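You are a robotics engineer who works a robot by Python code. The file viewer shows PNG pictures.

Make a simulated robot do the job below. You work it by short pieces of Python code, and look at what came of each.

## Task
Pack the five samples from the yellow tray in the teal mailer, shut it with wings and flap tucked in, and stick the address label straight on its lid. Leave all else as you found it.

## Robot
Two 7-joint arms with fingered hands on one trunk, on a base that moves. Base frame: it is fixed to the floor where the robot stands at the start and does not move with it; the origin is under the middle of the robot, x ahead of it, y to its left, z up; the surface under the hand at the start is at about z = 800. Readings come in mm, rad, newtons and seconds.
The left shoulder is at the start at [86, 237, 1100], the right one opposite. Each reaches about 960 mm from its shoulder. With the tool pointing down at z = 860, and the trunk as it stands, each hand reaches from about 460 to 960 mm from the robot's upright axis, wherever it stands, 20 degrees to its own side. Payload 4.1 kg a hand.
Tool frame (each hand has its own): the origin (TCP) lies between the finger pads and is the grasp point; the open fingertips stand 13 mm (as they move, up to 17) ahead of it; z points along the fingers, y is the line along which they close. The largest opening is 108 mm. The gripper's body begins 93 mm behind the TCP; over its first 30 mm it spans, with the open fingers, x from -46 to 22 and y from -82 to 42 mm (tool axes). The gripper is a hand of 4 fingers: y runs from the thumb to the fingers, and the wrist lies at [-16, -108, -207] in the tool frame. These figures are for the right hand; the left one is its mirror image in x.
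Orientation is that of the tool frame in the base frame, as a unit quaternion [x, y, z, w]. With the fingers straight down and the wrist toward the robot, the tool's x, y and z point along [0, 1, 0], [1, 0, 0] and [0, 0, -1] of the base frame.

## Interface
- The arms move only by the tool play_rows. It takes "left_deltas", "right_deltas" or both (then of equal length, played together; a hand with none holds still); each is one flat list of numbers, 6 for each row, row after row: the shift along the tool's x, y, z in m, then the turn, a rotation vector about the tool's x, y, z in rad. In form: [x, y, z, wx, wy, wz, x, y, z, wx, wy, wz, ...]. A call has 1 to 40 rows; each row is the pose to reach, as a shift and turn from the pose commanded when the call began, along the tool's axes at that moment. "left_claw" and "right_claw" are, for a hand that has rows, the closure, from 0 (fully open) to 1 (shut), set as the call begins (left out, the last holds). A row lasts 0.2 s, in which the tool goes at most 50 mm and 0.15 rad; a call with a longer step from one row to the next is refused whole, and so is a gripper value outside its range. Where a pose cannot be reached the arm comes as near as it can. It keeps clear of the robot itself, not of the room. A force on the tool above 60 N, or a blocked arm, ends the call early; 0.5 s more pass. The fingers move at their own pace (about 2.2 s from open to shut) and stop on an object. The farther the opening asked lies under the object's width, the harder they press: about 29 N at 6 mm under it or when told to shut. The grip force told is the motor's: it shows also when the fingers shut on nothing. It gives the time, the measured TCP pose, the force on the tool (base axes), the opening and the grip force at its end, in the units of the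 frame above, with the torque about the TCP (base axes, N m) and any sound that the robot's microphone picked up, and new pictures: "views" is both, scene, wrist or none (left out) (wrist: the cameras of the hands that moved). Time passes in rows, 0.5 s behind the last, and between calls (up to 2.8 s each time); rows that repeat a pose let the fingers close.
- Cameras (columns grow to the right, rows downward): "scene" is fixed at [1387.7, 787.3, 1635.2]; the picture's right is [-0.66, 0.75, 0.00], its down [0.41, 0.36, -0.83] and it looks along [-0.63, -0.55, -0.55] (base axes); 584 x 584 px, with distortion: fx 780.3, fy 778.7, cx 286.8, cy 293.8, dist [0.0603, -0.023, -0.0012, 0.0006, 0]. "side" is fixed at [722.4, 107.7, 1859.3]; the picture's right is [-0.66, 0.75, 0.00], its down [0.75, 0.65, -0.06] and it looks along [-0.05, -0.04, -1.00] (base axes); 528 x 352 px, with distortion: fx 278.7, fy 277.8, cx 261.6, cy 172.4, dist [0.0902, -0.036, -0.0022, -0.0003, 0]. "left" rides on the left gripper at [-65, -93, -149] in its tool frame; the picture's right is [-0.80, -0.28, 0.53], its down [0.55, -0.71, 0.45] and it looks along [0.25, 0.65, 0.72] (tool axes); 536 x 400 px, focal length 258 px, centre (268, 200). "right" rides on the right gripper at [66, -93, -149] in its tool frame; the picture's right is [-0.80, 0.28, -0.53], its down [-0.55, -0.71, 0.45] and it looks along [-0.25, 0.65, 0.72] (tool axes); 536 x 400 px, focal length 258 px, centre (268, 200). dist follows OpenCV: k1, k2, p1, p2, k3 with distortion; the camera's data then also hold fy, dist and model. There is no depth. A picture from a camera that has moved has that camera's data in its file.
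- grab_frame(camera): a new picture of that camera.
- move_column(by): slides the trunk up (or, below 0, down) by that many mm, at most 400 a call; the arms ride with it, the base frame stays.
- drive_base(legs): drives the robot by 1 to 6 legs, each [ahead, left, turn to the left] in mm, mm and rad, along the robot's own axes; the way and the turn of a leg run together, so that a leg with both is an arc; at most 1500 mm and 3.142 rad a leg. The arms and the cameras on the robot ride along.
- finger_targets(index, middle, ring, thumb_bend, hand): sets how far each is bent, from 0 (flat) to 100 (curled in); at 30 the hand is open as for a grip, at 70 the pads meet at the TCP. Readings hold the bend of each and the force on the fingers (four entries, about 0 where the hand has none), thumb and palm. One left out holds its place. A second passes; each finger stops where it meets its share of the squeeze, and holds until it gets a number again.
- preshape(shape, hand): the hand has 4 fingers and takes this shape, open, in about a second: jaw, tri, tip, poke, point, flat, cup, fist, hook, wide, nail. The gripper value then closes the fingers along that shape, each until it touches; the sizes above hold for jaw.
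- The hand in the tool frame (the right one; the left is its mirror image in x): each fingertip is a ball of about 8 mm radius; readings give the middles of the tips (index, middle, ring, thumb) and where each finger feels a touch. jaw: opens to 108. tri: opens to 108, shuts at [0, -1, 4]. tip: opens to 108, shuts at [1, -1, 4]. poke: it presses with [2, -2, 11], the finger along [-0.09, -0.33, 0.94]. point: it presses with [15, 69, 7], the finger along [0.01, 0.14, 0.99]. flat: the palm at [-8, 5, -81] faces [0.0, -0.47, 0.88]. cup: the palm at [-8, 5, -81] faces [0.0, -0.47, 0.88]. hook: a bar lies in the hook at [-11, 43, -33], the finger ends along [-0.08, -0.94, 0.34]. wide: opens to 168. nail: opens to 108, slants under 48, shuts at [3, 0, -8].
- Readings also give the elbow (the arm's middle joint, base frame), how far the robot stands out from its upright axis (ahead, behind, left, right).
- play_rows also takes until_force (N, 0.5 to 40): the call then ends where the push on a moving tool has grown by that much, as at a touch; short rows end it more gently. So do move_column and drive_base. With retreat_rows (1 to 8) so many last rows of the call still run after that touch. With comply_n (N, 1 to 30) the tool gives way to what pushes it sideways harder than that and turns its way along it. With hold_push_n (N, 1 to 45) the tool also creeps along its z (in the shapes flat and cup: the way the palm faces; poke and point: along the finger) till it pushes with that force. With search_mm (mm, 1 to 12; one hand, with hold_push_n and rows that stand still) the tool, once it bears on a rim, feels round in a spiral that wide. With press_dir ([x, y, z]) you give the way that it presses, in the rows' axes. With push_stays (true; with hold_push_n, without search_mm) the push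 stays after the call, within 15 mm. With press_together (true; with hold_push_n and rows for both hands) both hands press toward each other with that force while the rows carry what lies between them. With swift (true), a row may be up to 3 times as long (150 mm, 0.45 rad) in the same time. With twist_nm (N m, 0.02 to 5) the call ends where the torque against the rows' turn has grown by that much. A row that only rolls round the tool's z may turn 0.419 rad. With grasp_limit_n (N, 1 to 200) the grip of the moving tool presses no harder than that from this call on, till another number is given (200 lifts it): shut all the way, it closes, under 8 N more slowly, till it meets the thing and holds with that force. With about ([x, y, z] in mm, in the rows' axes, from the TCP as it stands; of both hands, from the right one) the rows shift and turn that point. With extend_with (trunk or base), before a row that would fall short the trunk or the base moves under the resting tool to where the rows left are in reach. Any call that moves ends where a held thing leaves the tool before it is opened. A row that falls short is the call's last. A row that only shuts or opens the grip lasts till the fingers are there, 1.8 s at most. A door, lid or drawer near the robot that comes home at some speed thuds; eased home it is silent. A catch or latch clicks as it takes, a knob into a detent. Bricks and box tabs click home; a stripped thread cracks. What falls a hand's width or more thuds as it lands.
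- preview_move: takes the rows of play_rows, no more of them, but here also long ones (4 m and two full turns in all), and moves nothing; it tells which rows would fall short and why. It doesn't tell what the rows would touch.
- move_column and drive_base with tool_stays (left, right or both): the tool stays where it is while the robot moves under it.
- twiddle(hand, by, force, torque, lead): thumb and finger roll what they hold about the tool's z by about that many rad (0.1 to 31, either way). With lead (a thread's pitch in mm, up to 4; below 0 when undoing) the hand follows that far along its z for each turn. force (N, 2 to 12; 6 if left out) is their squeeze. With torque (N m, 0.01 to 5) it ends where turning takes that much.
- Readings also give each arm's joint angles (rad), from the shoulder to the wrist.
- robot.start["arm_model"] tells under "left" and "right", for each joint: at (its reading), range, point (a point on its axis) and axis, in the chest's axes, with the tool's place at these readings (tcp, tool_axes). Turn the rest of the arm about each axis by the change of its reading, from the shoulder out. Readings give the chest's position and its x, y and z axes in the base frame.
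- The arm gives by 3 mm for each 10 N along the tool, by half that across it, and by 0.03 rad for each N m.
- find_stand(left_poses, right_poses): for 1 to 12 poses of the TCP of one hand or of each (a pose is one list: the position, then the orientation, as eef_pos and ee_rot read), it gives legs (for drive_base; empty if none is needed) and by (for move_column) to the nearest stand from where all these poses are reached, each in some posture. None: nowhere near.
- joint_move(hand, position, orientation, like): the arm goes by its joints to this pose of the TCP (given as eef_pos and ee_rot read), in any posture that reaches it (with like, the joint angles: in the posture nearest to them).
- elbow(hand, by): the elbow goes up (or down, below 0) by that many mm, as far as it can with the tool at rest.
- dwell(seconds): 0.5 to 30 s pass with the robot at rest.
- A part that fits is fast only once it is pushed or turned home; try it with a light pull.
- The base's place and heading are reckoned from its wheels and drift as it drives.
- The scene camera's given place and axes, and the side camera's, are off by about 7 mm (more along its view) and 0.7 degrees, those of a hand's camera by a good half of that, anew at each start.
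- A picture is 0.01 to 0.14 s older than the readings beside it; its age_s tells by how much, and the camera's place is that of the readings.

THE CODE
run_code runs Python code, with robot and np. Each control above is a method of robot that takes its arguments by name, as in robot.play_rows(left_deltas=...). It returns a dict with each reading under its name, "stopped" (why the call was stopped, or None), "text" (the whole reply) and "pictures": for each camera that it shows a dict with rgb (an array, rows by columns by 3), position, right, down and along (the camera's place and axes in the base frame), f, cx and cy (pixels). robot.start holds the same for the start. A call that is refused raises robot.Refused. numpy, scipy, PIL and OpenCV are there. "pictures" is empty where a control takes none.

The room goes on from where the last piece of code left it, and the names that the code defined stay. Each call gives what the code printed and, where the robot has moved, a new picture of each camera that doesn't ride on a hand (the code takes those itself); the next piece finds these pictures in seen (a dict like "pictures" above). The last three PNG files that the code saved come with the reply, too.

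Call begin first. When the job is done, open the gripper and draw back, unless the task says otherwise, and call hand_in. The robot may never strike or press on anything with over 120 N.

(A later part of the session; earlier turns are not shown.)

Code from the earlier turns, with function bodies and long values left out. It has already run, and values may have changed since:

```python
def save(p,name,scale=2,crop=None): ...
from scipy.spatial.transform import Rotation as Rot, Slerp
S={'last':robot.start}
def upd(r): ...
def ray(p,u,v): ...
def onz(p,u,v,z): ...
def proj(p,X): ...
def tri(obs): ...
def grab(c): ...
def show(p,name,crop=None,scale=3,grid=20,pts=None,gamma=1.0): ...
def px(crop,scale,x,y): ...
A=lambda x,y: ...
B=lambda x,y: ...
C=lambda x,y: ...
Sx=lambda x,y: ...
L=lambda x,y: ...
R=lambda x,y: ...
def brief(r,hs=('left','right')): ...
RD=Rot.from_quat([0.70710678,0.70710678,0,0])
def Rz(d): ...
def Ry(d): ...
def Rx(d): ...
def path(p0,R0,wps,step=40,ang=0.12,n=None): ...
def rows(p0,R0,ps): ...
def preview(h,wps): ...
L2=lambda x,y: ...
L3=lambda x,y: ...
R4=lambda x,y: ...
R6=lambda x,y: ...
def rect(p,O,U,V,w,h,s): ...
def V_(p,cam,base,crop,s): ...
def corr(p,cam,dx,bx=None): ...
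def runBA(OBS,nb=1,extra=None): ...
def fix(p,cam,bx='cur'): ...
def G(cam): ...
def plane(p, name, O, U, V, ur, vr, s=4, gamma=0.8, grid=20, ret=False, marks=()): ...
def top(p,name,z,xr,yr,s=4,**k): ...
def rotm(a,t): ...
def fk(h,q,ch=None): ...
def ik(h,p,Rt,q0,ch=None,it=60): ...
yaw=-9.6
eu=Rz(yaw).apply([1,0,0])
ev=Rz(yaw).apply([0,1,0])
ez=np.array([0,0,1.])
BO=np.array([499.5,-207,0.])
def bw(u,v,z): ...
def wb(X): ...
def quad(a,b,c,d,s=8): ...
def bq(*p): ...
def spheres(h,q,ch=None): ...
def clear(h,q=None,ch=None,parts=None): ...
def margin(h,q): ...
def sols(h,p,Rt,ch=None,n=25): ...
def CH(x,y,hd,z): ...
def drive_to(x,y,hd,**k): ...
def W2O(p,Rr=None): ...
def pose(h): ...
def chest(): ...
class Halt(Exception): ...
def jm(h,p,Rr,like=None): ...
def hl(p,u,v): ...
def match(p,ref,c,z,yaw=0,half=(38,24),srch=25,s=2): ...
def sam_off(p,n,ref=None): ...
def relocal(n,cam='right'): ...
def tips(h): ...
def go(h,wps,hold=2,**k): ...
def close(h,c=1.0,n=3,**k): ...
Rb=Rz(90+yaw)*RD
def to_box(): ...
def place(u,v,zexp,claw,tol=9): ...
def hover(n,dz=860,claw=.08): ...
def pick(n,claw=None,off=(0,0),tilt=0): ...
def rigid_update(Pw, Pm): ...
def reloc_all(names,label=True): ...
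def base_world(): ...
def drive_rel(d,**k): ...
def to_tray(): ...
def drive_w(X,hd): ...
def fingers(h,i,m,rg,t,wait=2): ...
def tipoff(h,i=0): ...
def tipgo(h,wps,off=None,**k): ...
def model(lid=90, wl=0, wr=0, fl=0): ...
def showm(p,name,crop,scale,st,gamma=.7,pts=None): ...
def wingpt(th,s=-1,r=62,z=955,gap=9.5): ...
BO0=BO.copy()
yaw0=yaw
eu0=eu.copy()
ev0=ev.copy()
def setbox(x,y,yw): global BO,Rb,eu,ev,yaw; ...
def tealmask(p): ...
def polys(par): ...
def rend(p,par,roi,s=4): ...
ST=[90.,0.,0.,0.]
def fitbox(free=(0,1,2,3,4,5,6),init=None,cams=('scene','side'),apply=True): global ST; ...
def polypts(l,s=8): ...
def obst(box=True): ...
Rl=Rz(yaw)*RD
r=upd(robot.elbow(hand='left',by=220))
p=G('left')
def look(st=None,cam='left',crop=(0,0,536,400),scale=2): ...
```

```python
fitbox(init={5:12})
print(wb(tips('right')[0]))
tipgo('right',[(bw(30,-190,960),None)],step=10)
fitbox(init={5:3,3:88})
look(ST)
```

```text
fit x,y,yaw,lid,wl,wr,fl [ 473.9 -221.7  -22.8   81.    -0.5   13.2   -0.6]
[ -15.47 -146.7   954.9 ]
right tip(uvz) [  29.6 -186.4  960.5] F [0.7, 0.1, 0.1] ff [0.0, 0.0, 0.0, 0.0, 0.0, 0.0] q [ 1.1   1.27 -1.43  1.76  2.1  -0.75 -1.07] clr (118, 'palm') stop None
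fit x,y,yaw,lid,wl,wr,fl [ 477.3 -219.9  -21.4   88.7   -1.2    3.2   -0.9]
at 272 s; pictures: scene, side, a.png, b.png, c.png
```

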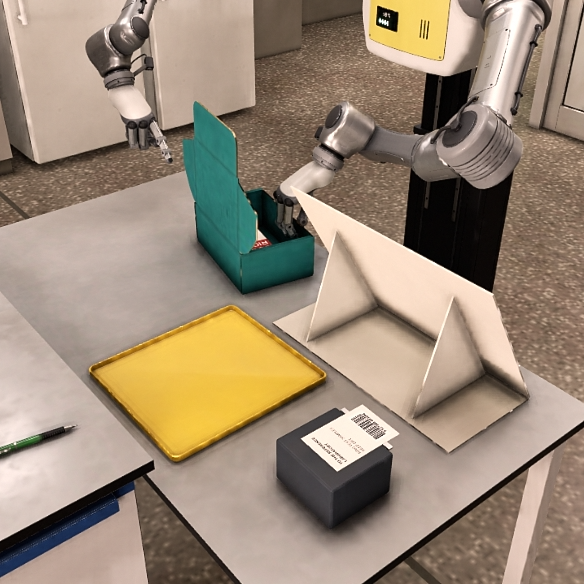

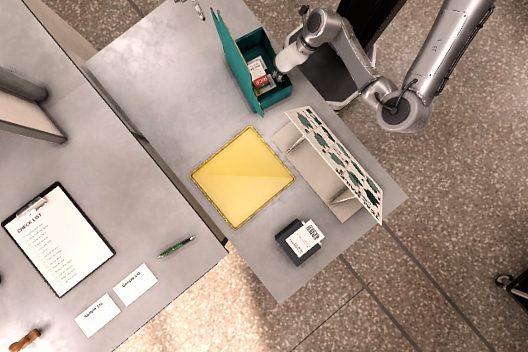

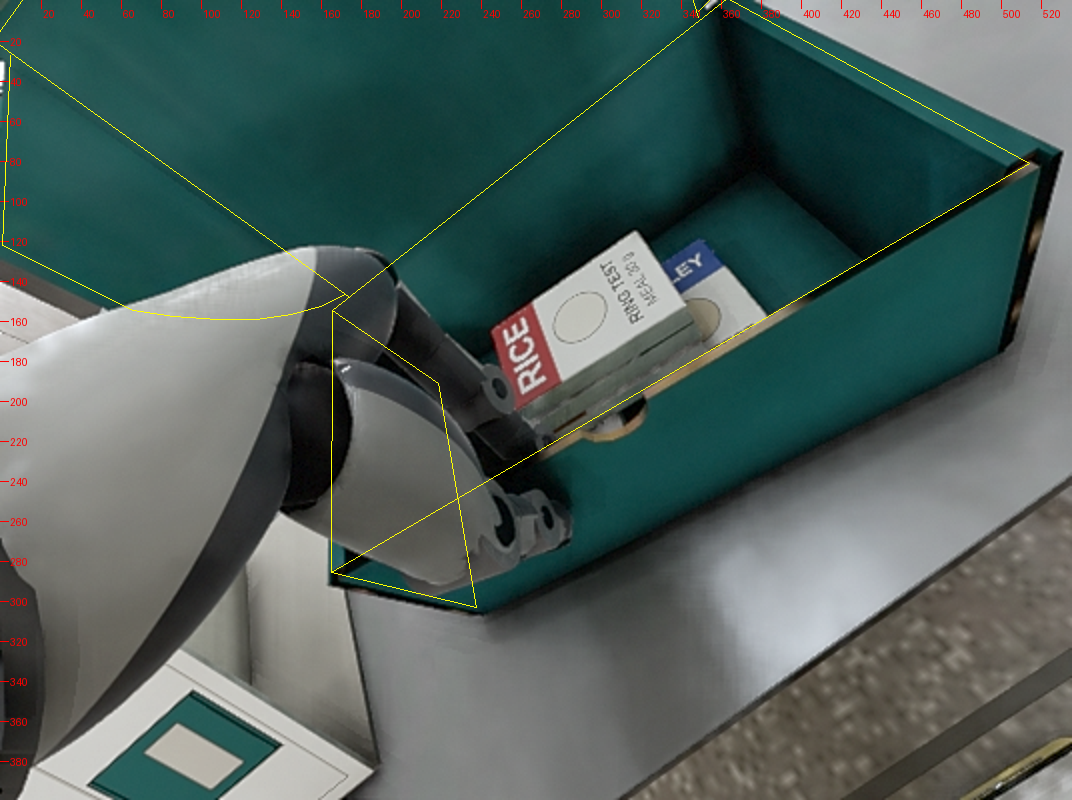

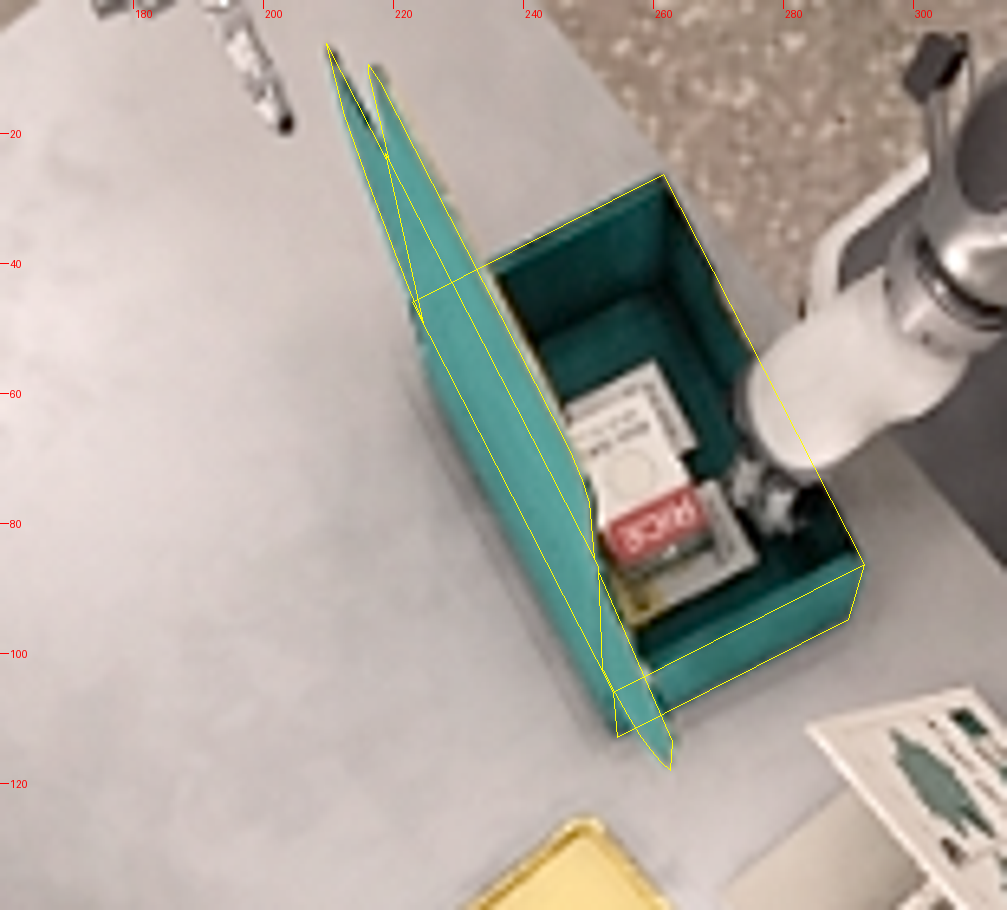

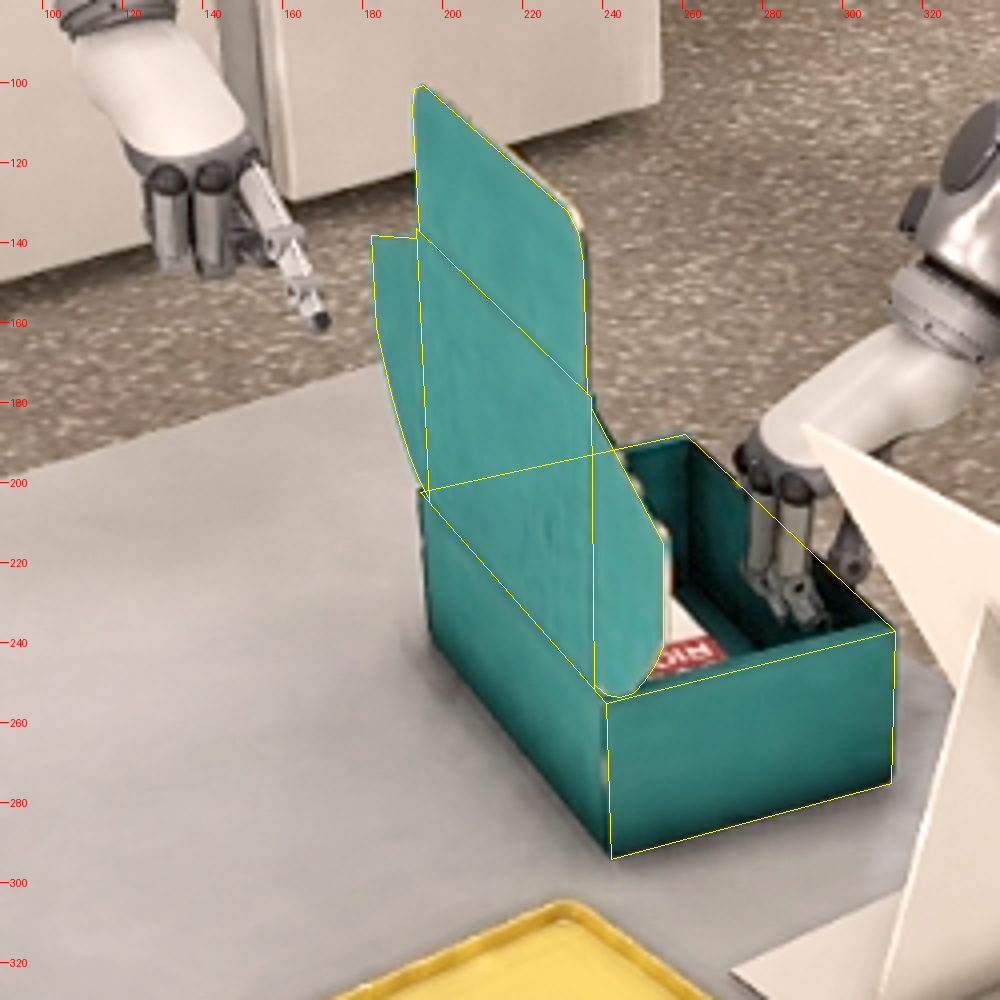

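```python
obst()
tipgo('right',[(bw(80,-280,1010),None)],step=25)
close('left',0.65,n=4)
Rl=Rz(yaw)*RD
go('left',[(pose('left')[0]+[0,0,45],None),(bw(-153,-30,912),Rl)],step=15)
go('left',[(bw(-153,-30,864),Rl)],step=8,until_force=2)
close('left',1.0,n=4,grasp_limit_n=25)
fitbox(free=(0,1,2),init={5:2})
look(ST)
```

```text
right tip(uvz) [  81.6 -280.1 1010.4] F [0.2, 0.2, 0.0] ff [0.0, 0.0, 0.0, 0.1, 0.1, 0.0] q [ 1.1   1.3  -1.31  1.45  2.28 -1.05 -1.33] clr (231, 'palm') stop None
left claw 0.65 p [ 350.9 -123.6  866.8] open 38.6 grip 0.0 ff [0.1, 0.0, 0.0, 0.1, 0.0, 0.0] F [0.7, -0.8, 0.3] stop None
left p [ 323.3 -190.2  913.2] err [-0.6  1.9  1.2] [-0.1 -0.1  0.2] F [0.2, -0.1, 0.5] open 38.6 grip 0.1 ff [0.1, 0.0, 0.0, 0.0, 0.1, 0.1] q [ 1.02  0.54 -1.72  2.26  0.23 -1.6   1.84] clr (92, 'palm') stop: None
left p [ 322.9 -194.4  863.8] err [-1.  -2.3 -0.2] [ 0.1  0.1 -0.2] F [-0.8, -0.4, 0.9] open 38.6 grip 0.0 ff [0.0, 0.0, 0.1, 0.0, 0.0, 0.0] q [ 0.98  0.52 -1.78  2.14  0.15 -1.51  1.86] clr (43, 'palm') stop: None
left claw 1.0 p [ 323.  -194.7  863.6] open 0.2 grip 24.7 ff [13.7, 7.5, 3.3, 0.0, 24.7, 0.0] F [-0.1, -0.4, 0.5] stop None
fit x,y,yaw,lid,wl,wr,fl [ 479.7 -207.3  -16.7   88.7   -1.2    2.    -0.9]
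at 283 s; pictures: scene, side, a.png, b.png, c.png
```

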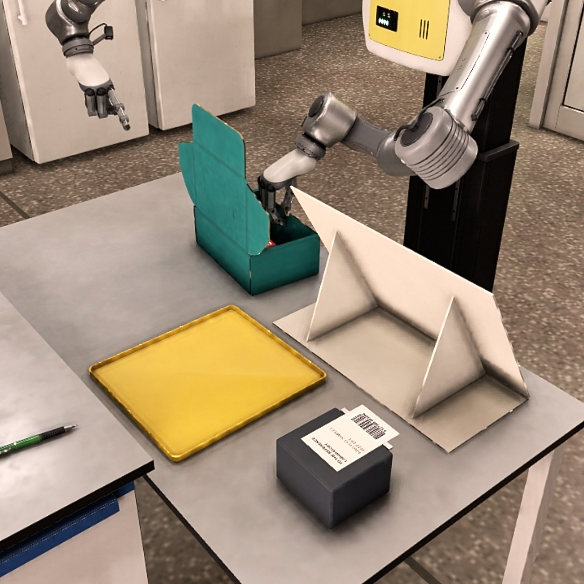

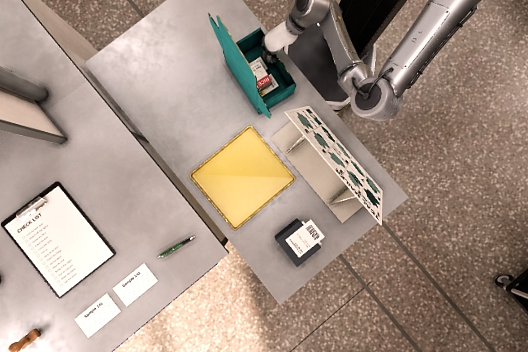

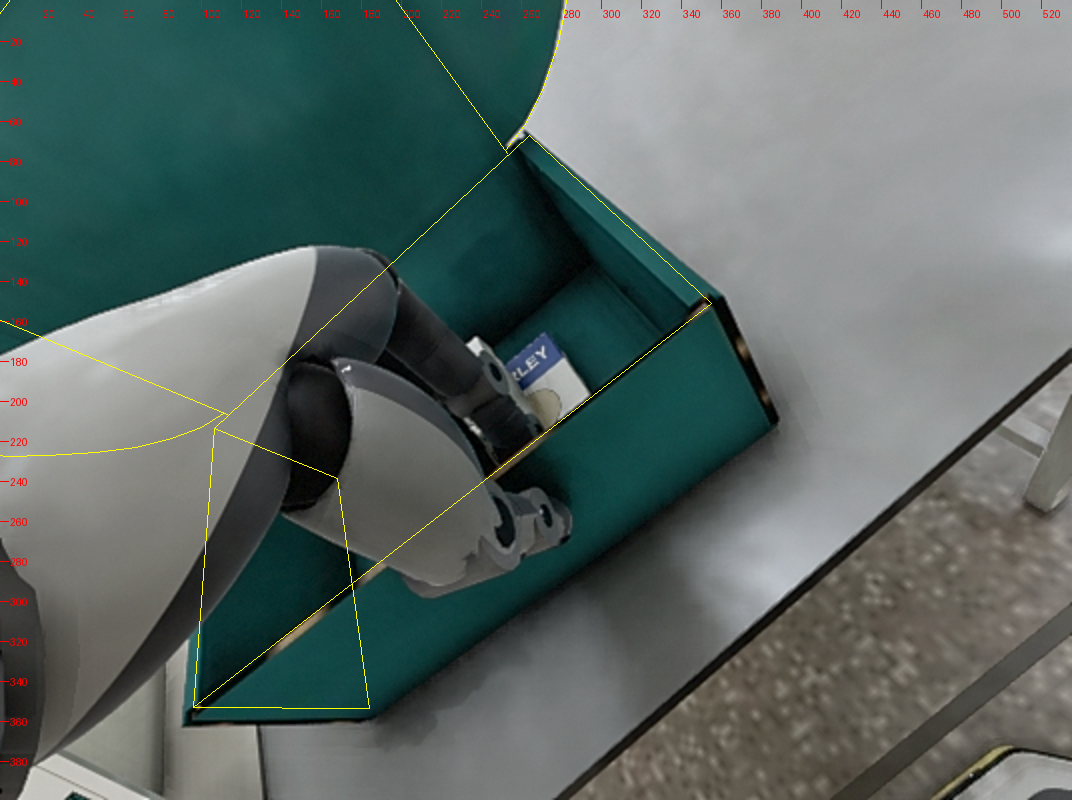

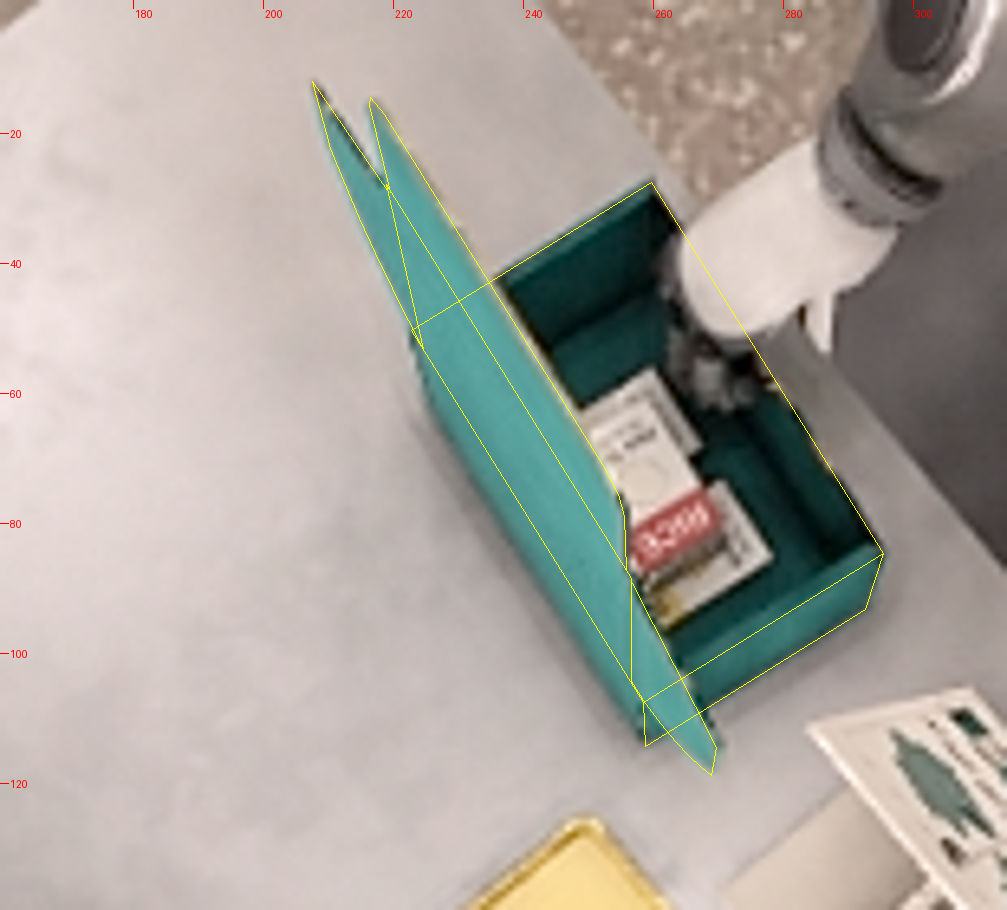

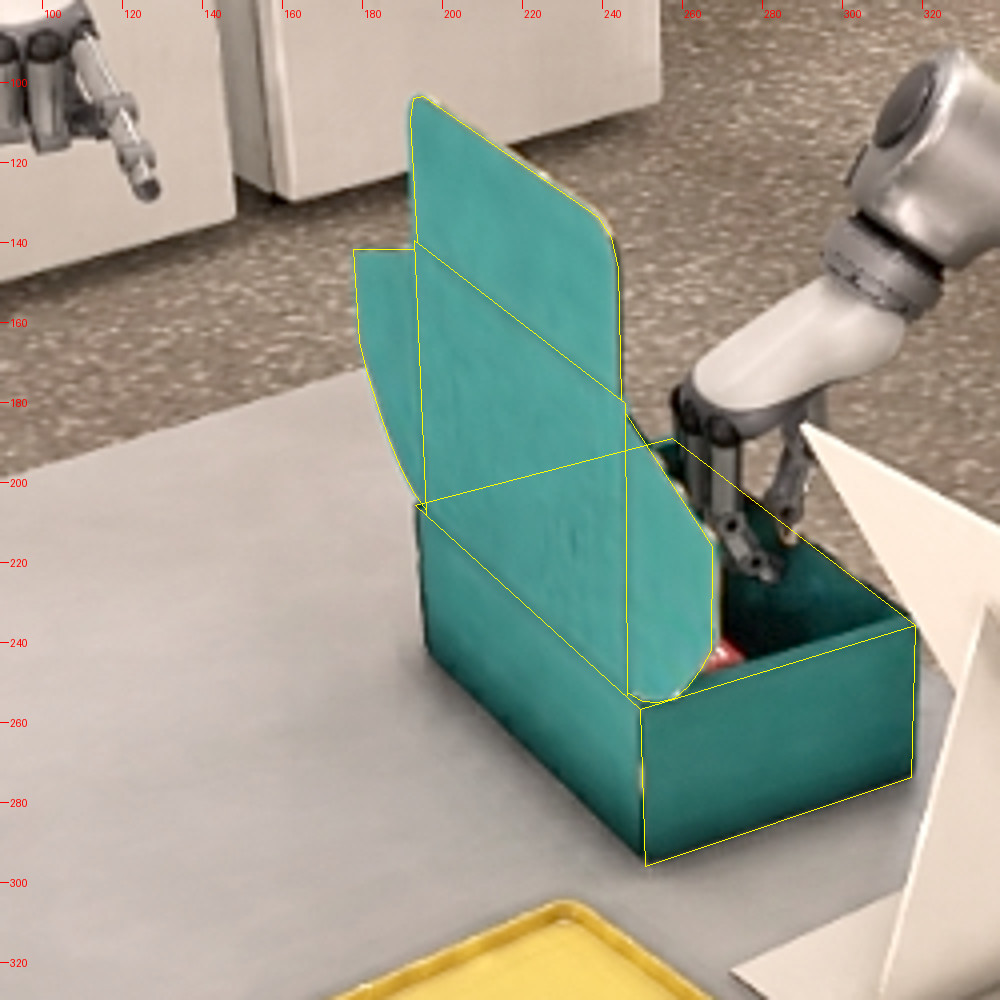

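```python
def movebox(h,O,yw,**k):
    p,Rr=pose(h); Q=Rz(yw-yaw); O=np.r_[O[:2],0]
    go(h,[(O+Q.apply(p-BO),Q*Rr)],step=6,ang=.03,**k); setbox(O[0],O[1],yw)
movebox('left',BO0+eu0*30-ev0*20,yaw0)
fitbox(free=(0,1,2)); obst()
def flapR(f):
    # tool z along +v, thumb on the outer face
    a_=np.radians(f); y=-eu*np.cos(a_)-ez*np.sin(a_); z=ev; x=np.cross(y,z)
    return Rot.from_matrix(np.stack([x,y,z],1))
def flapP(f,r=60,v=-80,lid=90,out=0):
    a_=np.radians(lid); al=-eu*np.cos(a_)+ez*np.sin(a_); nn=-eu*np.sin(a_)-ez*np.cos(a_)
    f=np.radians(f); d=al*np.cos(f)+nn*np.sin(f); o=al*np.sin(f)-nn*np.cos(f)
    return bw(0,v,888)+al*149+d*r+o*out
print(S['last']['right_joint angles'],wb(chest()[0]))
for f in (0,45,90,135):
    o=sols('right',flapP(f),flapR(f),None,40); o.sort(key=lambda q:-margin('right',q))
    for q in o[:3]: print(f,q,round(margin('right',q),2),clear('right',q),wb(fk('right',q)[0][3]).round())
```

```text
left p [ 367.8 -237.4  863.1] err [-1.   1.  -0.5] [ 0.2 -0.  -0.2] F [0.3, 0.1, -1.1] open 0.2 grip 25.3 ff [9.7, 7.8, 3.4, 0.0, 21.1, 0.1] q [ 1.01  0.41 -1.69  1.97  0.27 -1.52  1.88] clr (45, 'palm') stop: None
fit x,y,yaw,lid,wl,wr,fl [ 524.3 -221.4   -5.4   88.7   -1.2    2.    -0.9]
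[1.105, 1.304, -1.307, 1.456, 2.274, -1.045, -1.328] [-639.24   52.82 1312.8 ]
45 [ 1.04  0.83 -1.24  1.11 -0.6   1.51 -0.98] 0.5 (46, 'palm') [-282. -418. 1215.]
45 [ 1.04  0.83 -1.23  1.11 -0.61  1.51 -0.98] 0.5 (46, 'palm') [-282. -417. 1213.]
45 [ 1.02  0.82 -1.19  1.11 -0.63  1.52 -0.96] 0.48 (46, 'palm') [-283. -416. 1208.]
90 [ 0.67  0.85 -0.75  1.44 -1.19  1.15 -1.32] 0.85 (50, 'palm') [-365. -452. 1131.]
90 [ 0.64  0.81 -0.68  1.44 -1.24  1.2  -1.3 ] 0.8 (50, 'palm') [-368. -444. 1118.]
90 [ 0.58  0.72 -0.5   1.43 -1.38  1.33 -1.27] 0.68 (50, 'palm') [-374. -422. 1087.]
135 [ 0.41  0.72 -0.57  1.48 -1.32  0.74 -2.08] 0.93 (27, 'palm') [-431. -429. 1053.]
135 [ 0.53  0.87 -0.87  1.51 -1.02  0.53 -2.21] 0.8 (27, 'palm') [-410. -462. 1102.]
135 [ 0.56  0.9  -0.95  1.53 -0.92  0.47 -2.27] 0.73 (27, 'palm') [-404. -468. 1115.]
at 286 s; pictures: scene, side
```

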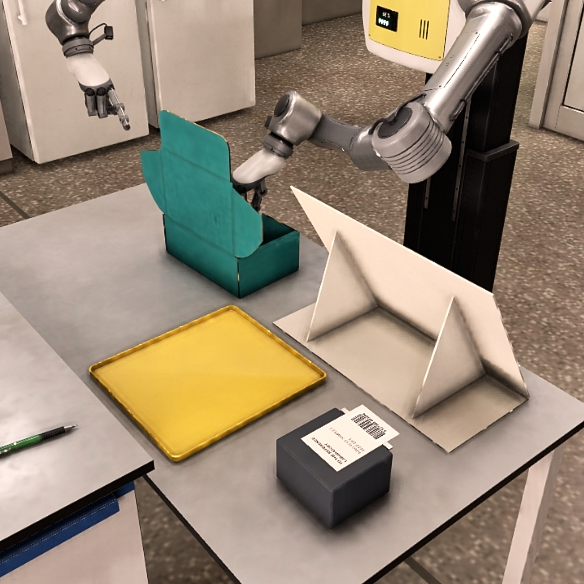

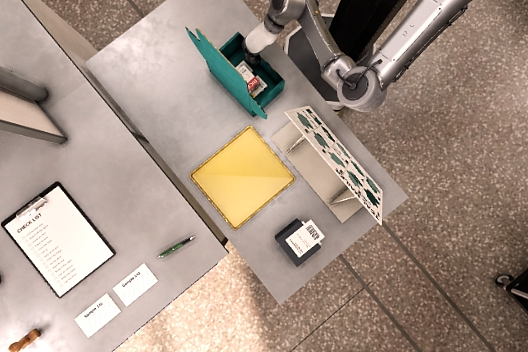

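```python
r=upd(robot.preshape(shape='jaw',hand='right'))
r=upd(robot.drive_base(legs=[[90,0,0]],tool_stays='both')); brief(r); print(r['left_joint angles'],r['right_joint angles'],clear('left'),clear('right'))
fitbox(free=(0,1,2)); obst()
for f,v in ((0,-230),(0,-80),(45,-80),(90,-80),(135,-80)):
    o=sols('right',flapP(f,v=v),flapR(f),None,40); o.sort(key=lambda q:-margin('right',q))
    for q in o[:2]: print(f,v,q,round(margin('right',q),2),clear('right',q),wb(fk('right',q)[0][3]).round())
```

```text
stopped: None t 290.3
left [369.3, -220.9, 862.7] [0.781, 0.624, -0.001, 0.0] F [0.3, -1.0, -0.1] T [-0.02, -0.02, -0.1] open 0.2 grip 24.6 ff [9.1, 7.3, 3.4, 0.1, 20.0, 0.0]
right [445.6, -595.0, 984.4] [0.13, 0.992, -0.001, -0.002] F [-0.3, -0.3, 0.2] T [-0.01, 0.02, -0.01] open 105.0 grip 0.0 ff [0.0, 0.1, 0.0, 0.0, 0.0, 0.0]
  >> left_touch: [[-8.0, 0.2, 3.6], [11.3, -4.1, 2.5], [25.8, -6.1, -1.2], [1.0, -4.8, 2.1]]
[0.932, 0.363, -1.778, 2.129, 0.166, -1.719, 1.981] [1.031, 1.515, -1.335, 1.796, 2.264, -0.89, -1.283] (44, 'palm') (223, 'palm')
fit x,y,yaw,lid,wl,wr,fl [ 523.1 -217.8   -4.1   88.7   -1.2    2.    -0.9]
0 -80 [ 1.32  0.8  -1.96  1.17  0.15  1.71 -0.74] 0.3 (46, 'palm') [-166. -397. 1281.]
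0 -80 [ 0.93  0.71 -1.14  1.05 -0.38  1.8  -0.33] 0.21 (46, 'palm') [-205. -395. 1164.]
45 -80 [ 1.25  1.05 -1.75  1.56 -0.29  1.18 -1.18] 0.82 (46, 'palm') [-225. -469. 1304.]
45 -80 [ 1.31  1.05 -1.84  1.58 -0.23  1.16 -1.23] 0.73 (46, 'palm') [-220. -466. 1318.]
90 -80 [ 0.68  1.07 -1.01  1.76 -1.05  0.88 -1.32] 0.76 (50, 'palm') [-323. -507. 1183.]
90 -80 [ 0.8   1.13 -1.21  1.78 -0.91  0.77 -1.41] 0.73 (50, 'palm') [-310. -513. 1218.]
135 -80 [ 0.23  0.78 -0.54  1.74 -1.43  0.7  -1.98] 0.78 (27, 'palm') [-418. -453. 1046.]
135 -80 [ 0.38  0.96 -0.86  1.76 -1.14  0.44 -2.11] 0.75 (27, 'palm') [-388. -493. 1105.]
at 290 s; pictures: scene, side
```

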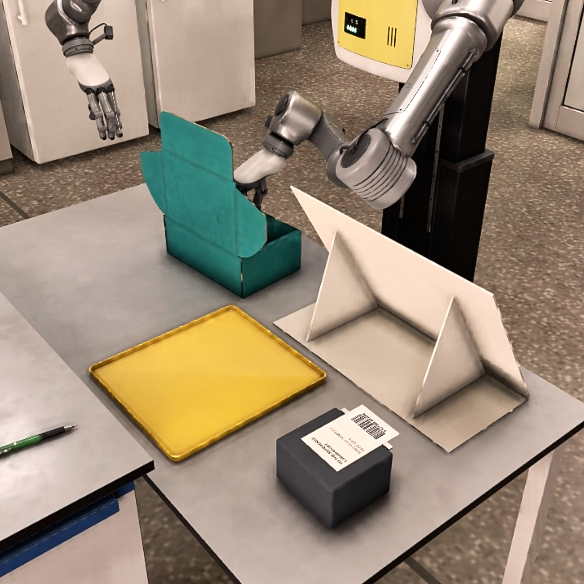

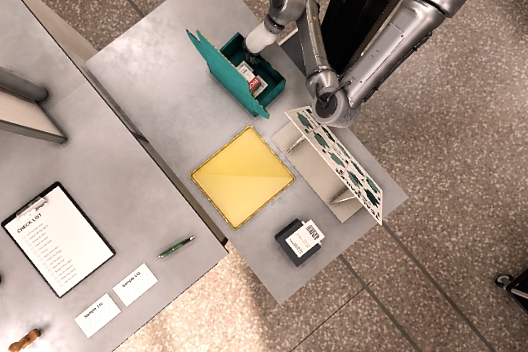

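```python
print([ (n,clear('left',parts=(n,))[0]) for n in('upper','fore','wrist','cam')])
r=upd(robot.finger_targets(ring=45,hand='left')); r=upd(robot.dwell(seconds=1.5)); print(r['left_bend'],r['left_finger forces'],r['left_fingertips'],r.get('left_touch'))
fitbox(free=(0,1,2))
movebox('left',BO0+eu0*15-ev0*20,-14)
r=S['last'];print(r['left_bend'],r['left_finger forces'],r['left_fingertips'],r.get('left_touch'))
fitbox(free=(0,1,2)); obst()
print(np.degrees((pose('left')[1]*RD.inv()).as_rotvec()),wb(pose('left')[0]))
look(ST)
```

```text
[('upper', 64), ('fore', 71), ('wrist', 103), ('cam', 142)]
[71.0, 71.0, 53.0, 68.0] [10.5, 7.4, 0.0, 0.0, 18.3, 0.0] [[-4.8, 4.9, 2.7], [12.1, 2.2, 3.4], [26.7, 29.2, 5.3], [-1.9, -9.3, 3.5]] [[-6.0, 0.1, 3.3], [11.4, -2.8, 2.6], None, [-0.2, -4.4, 3.2]]
fit x,y,yaw,lid,wl,wr,fl [ 523.9 -216.4   -3.9   88.7   -1.2    2.    -0.9]
left p [ 353.8 -222.5  863.9] err [0.2 0.3 1.3] [-0.   0.3  0.1] F [-0.1, 0.8, 0.0] open 0.0 grip 18.6 ff [12.1, 6.3, 0.0, 0.0, 18.5, 0.0] q [ 0.95  0.43 -1.84  2.2   0.1  -1.61  1.89] clr (49, 'palm') stop: None
[71.0, 72.0, 53.0, 68.0] [12.1, 6.3, 0.0, 0.0, 18.5, 0.0] [[-4.8, 4.9, 2.7], [11.9, 0.1, 3.3], [26.7, 29.2, 5.3], [-1.3, -8.4, 1.8]] [[-5.3, 1.4, 2.4], [10.8, -4.1, 3.6], None, [0.4, -4.7, 2.1]]
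fit x,y,yaw,lid,wl,wr,fl [ 511.5 -217.2   -9.6   88.7   -1.2    2.    -0.9]
[  0.01   0.33 -24.7 ] [-154.68  -31.52  863.9 ]
at 295 s; pictures: scene, side, a.png, b.png, c.png
```

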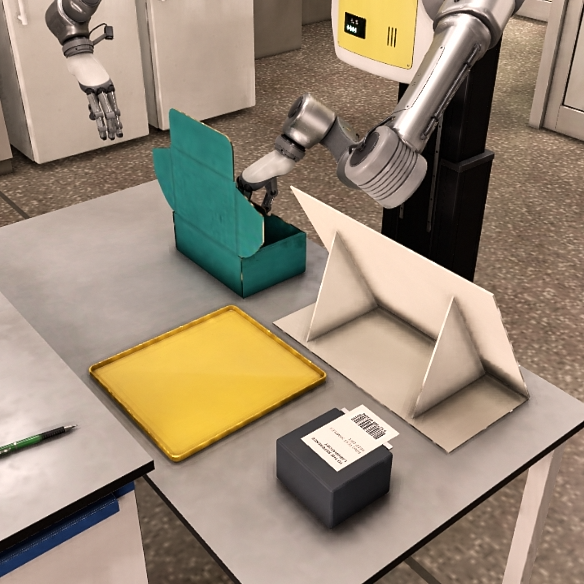

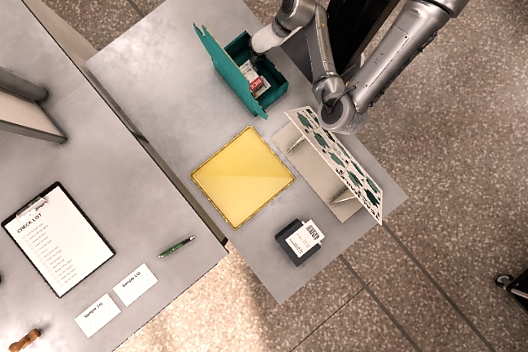

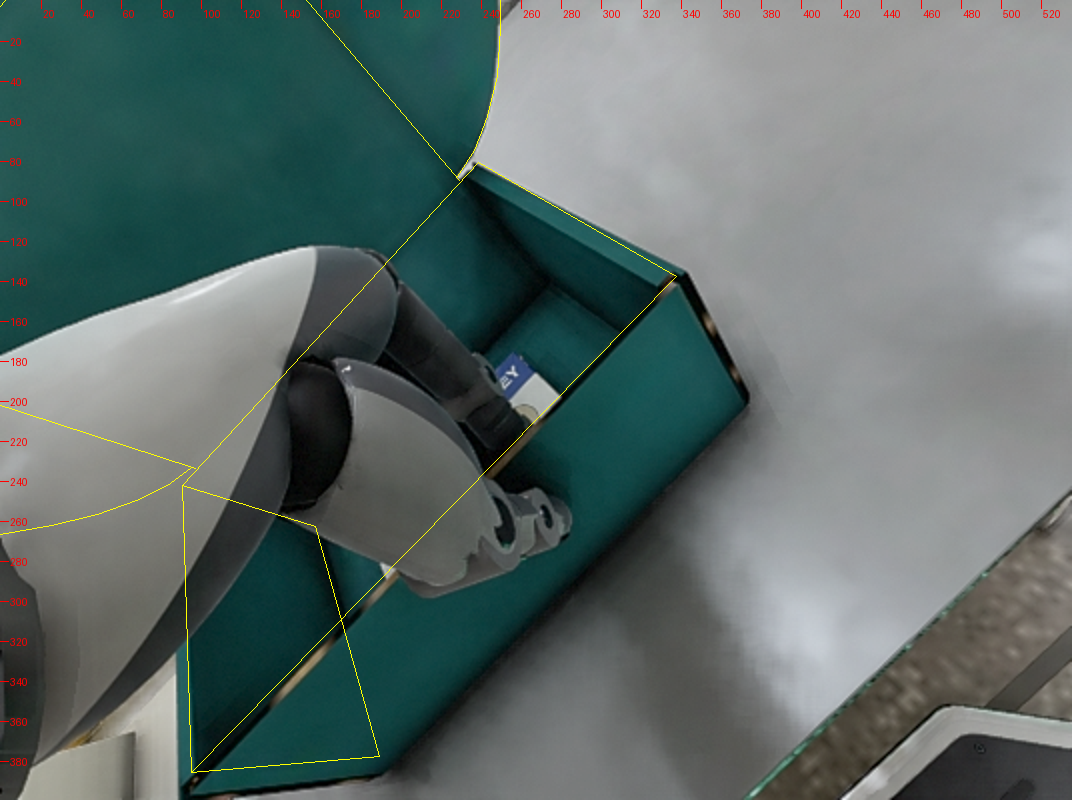

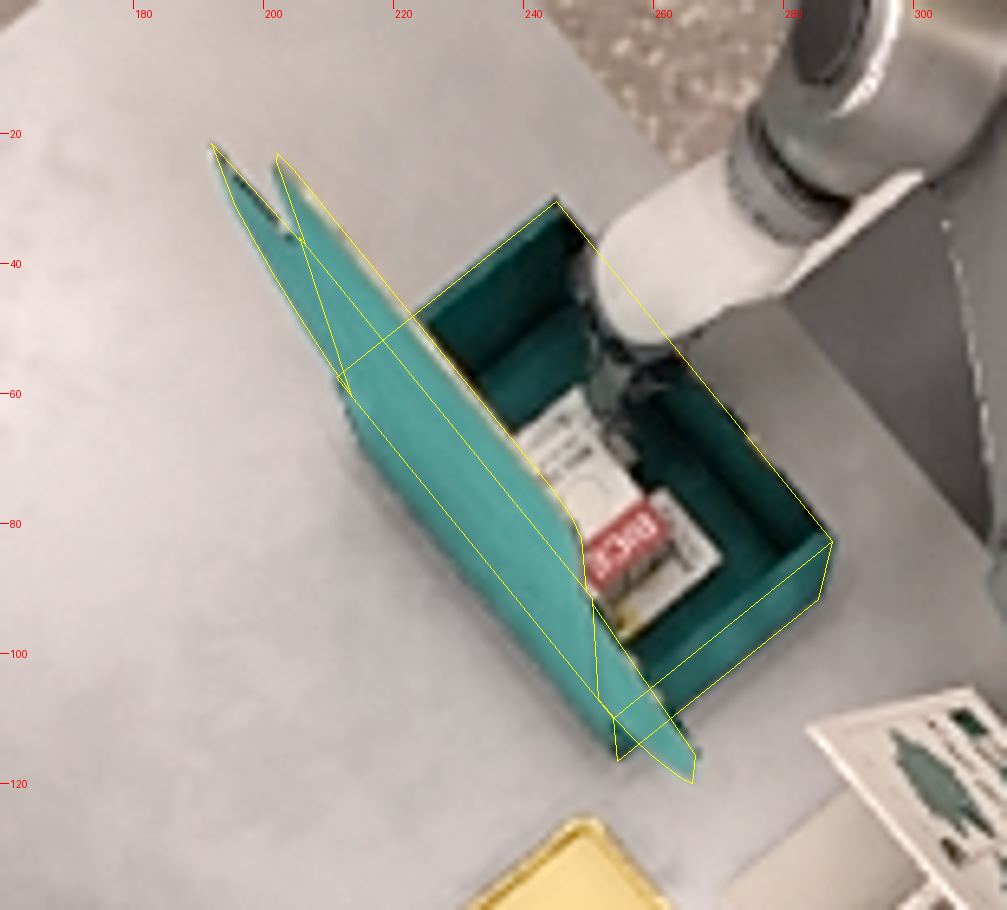

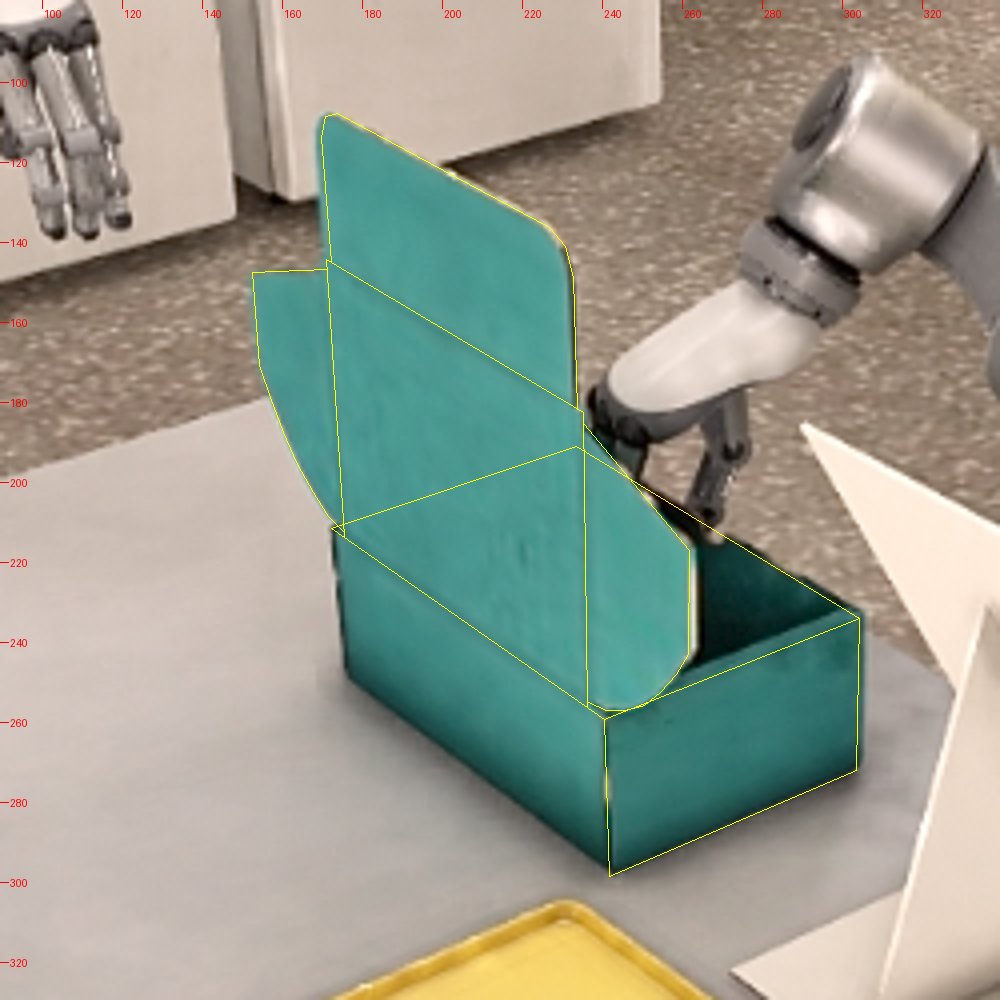

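```python
close('left',0.68,n=4)
Rl=Rz(yaw)*RD
go('left',[(pose('left')[0]+[0,0,55],None),(bw(-153,-35,925),Rl)],step=15)
r=upd(robot.preshape(shape='tri',hand='left'))
close('left',0.66,n=4)
fitbox(free=(0,1,2))
go('left',[(bw(-153,-35,864),Rz(yaw)*RD)],step=8,until_force=2)
close('left',1.0,n=4,grasp_limit_n=29)
def press(h,N,n=8,**k):
    r=upd(robot.play_rows(**{h+'_deltas':[0.]*6*n},hold_push_n=N,push_stays=True,**k))
    print(h,'press',wb(pose(h)[0]).round(1),'F',r[h+'_wrist_force'],'ff',r[h+'_finger forces'],r[h+'_fingertips'],r['stopped']); print(r['text'].split('\n')[-1]); return r
press('left',18)
fitbox(free=(0,1,2)); obst()
look(ST)
```

```text
left claw 0.68 p [ 353.7 -222.5  864.3] open 33.9 grip 0.0 ff [0.0, 0.0, 0.1, 0.1, 0.0, 0.1] F [0.4, -0.7, 0.3] stop None
left p [ 353.7 -225.3  924. ] err [-1.2  0.9 -1. ] [-0.1 -0.2 -0. ] F [0.4, -0.3, -0.4] open 33.9 grip 0.0 ff [0.0, 0.0, 0.1, 0.1, 0.0, 0.0] q [ 0.96  0.35 -1.7   2.29  0.25 -1.95  2.05] clr (61, 'upper') stop: None
left claw 0.66 p [ 353.7 -225.4  923.9] open 35.3 grip 0.1 ff [0.1, 0.1, 0.0, 0.1, 0.0, 0.0] F [0.0, -0.4, -0.6] stop None
fit x,y,yaw,lid,wl,wr,fl [ 510.9 -216.3   -9.6   88.7   -1.2    2.    -0.9]
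left p [ 355.2 -226.1  863.6] err [ 1.  -0.7 -0.4] [-0.1 -0.2 -0.1] F [0.5, 0.0, 0.1] open 35.3 grip 0.0 ff [0.0, 0.1, 0.0, 0.1, 0.1, 0.0] q [ 0.9   0.35 -1.79  2.15  0.15 -1.82  2.05] clr (45, 'palm') stop: None
left claw 1.0 p [ 355.5 -226.1  863.7] open 0.1 grip 28.6 ff [14.9, 11.9, 0.0, 0.0, 26.7, 0.1] F [0.0, 0.3, 0.2] stop None
left press [-151.7  -35.7  862.6] F [-2.1, 4.1, 18.0] ff [16.3, 12.6, 0.0, 0.0, 30.8, 0.0] [[-8.1, 2.6, 3.8], [11.4, 2.5, 2.0], [27.3, -4.6, -71.0], [-0.9, -9.3, 1.2]] None
chest axes: [[0.992, -0.1265, -0.0019], [0.1265, 0.992, 0.0012], [0.0018, -0.0014, 1.0]]
fit x,y,yaw,lid,wl,wr,fl [ 514.1 -215.9   -9.1   88.7   -1.2    2.    -0.9]
at 310 s; pictures: scene, side, a.png, b.png, c.png
```

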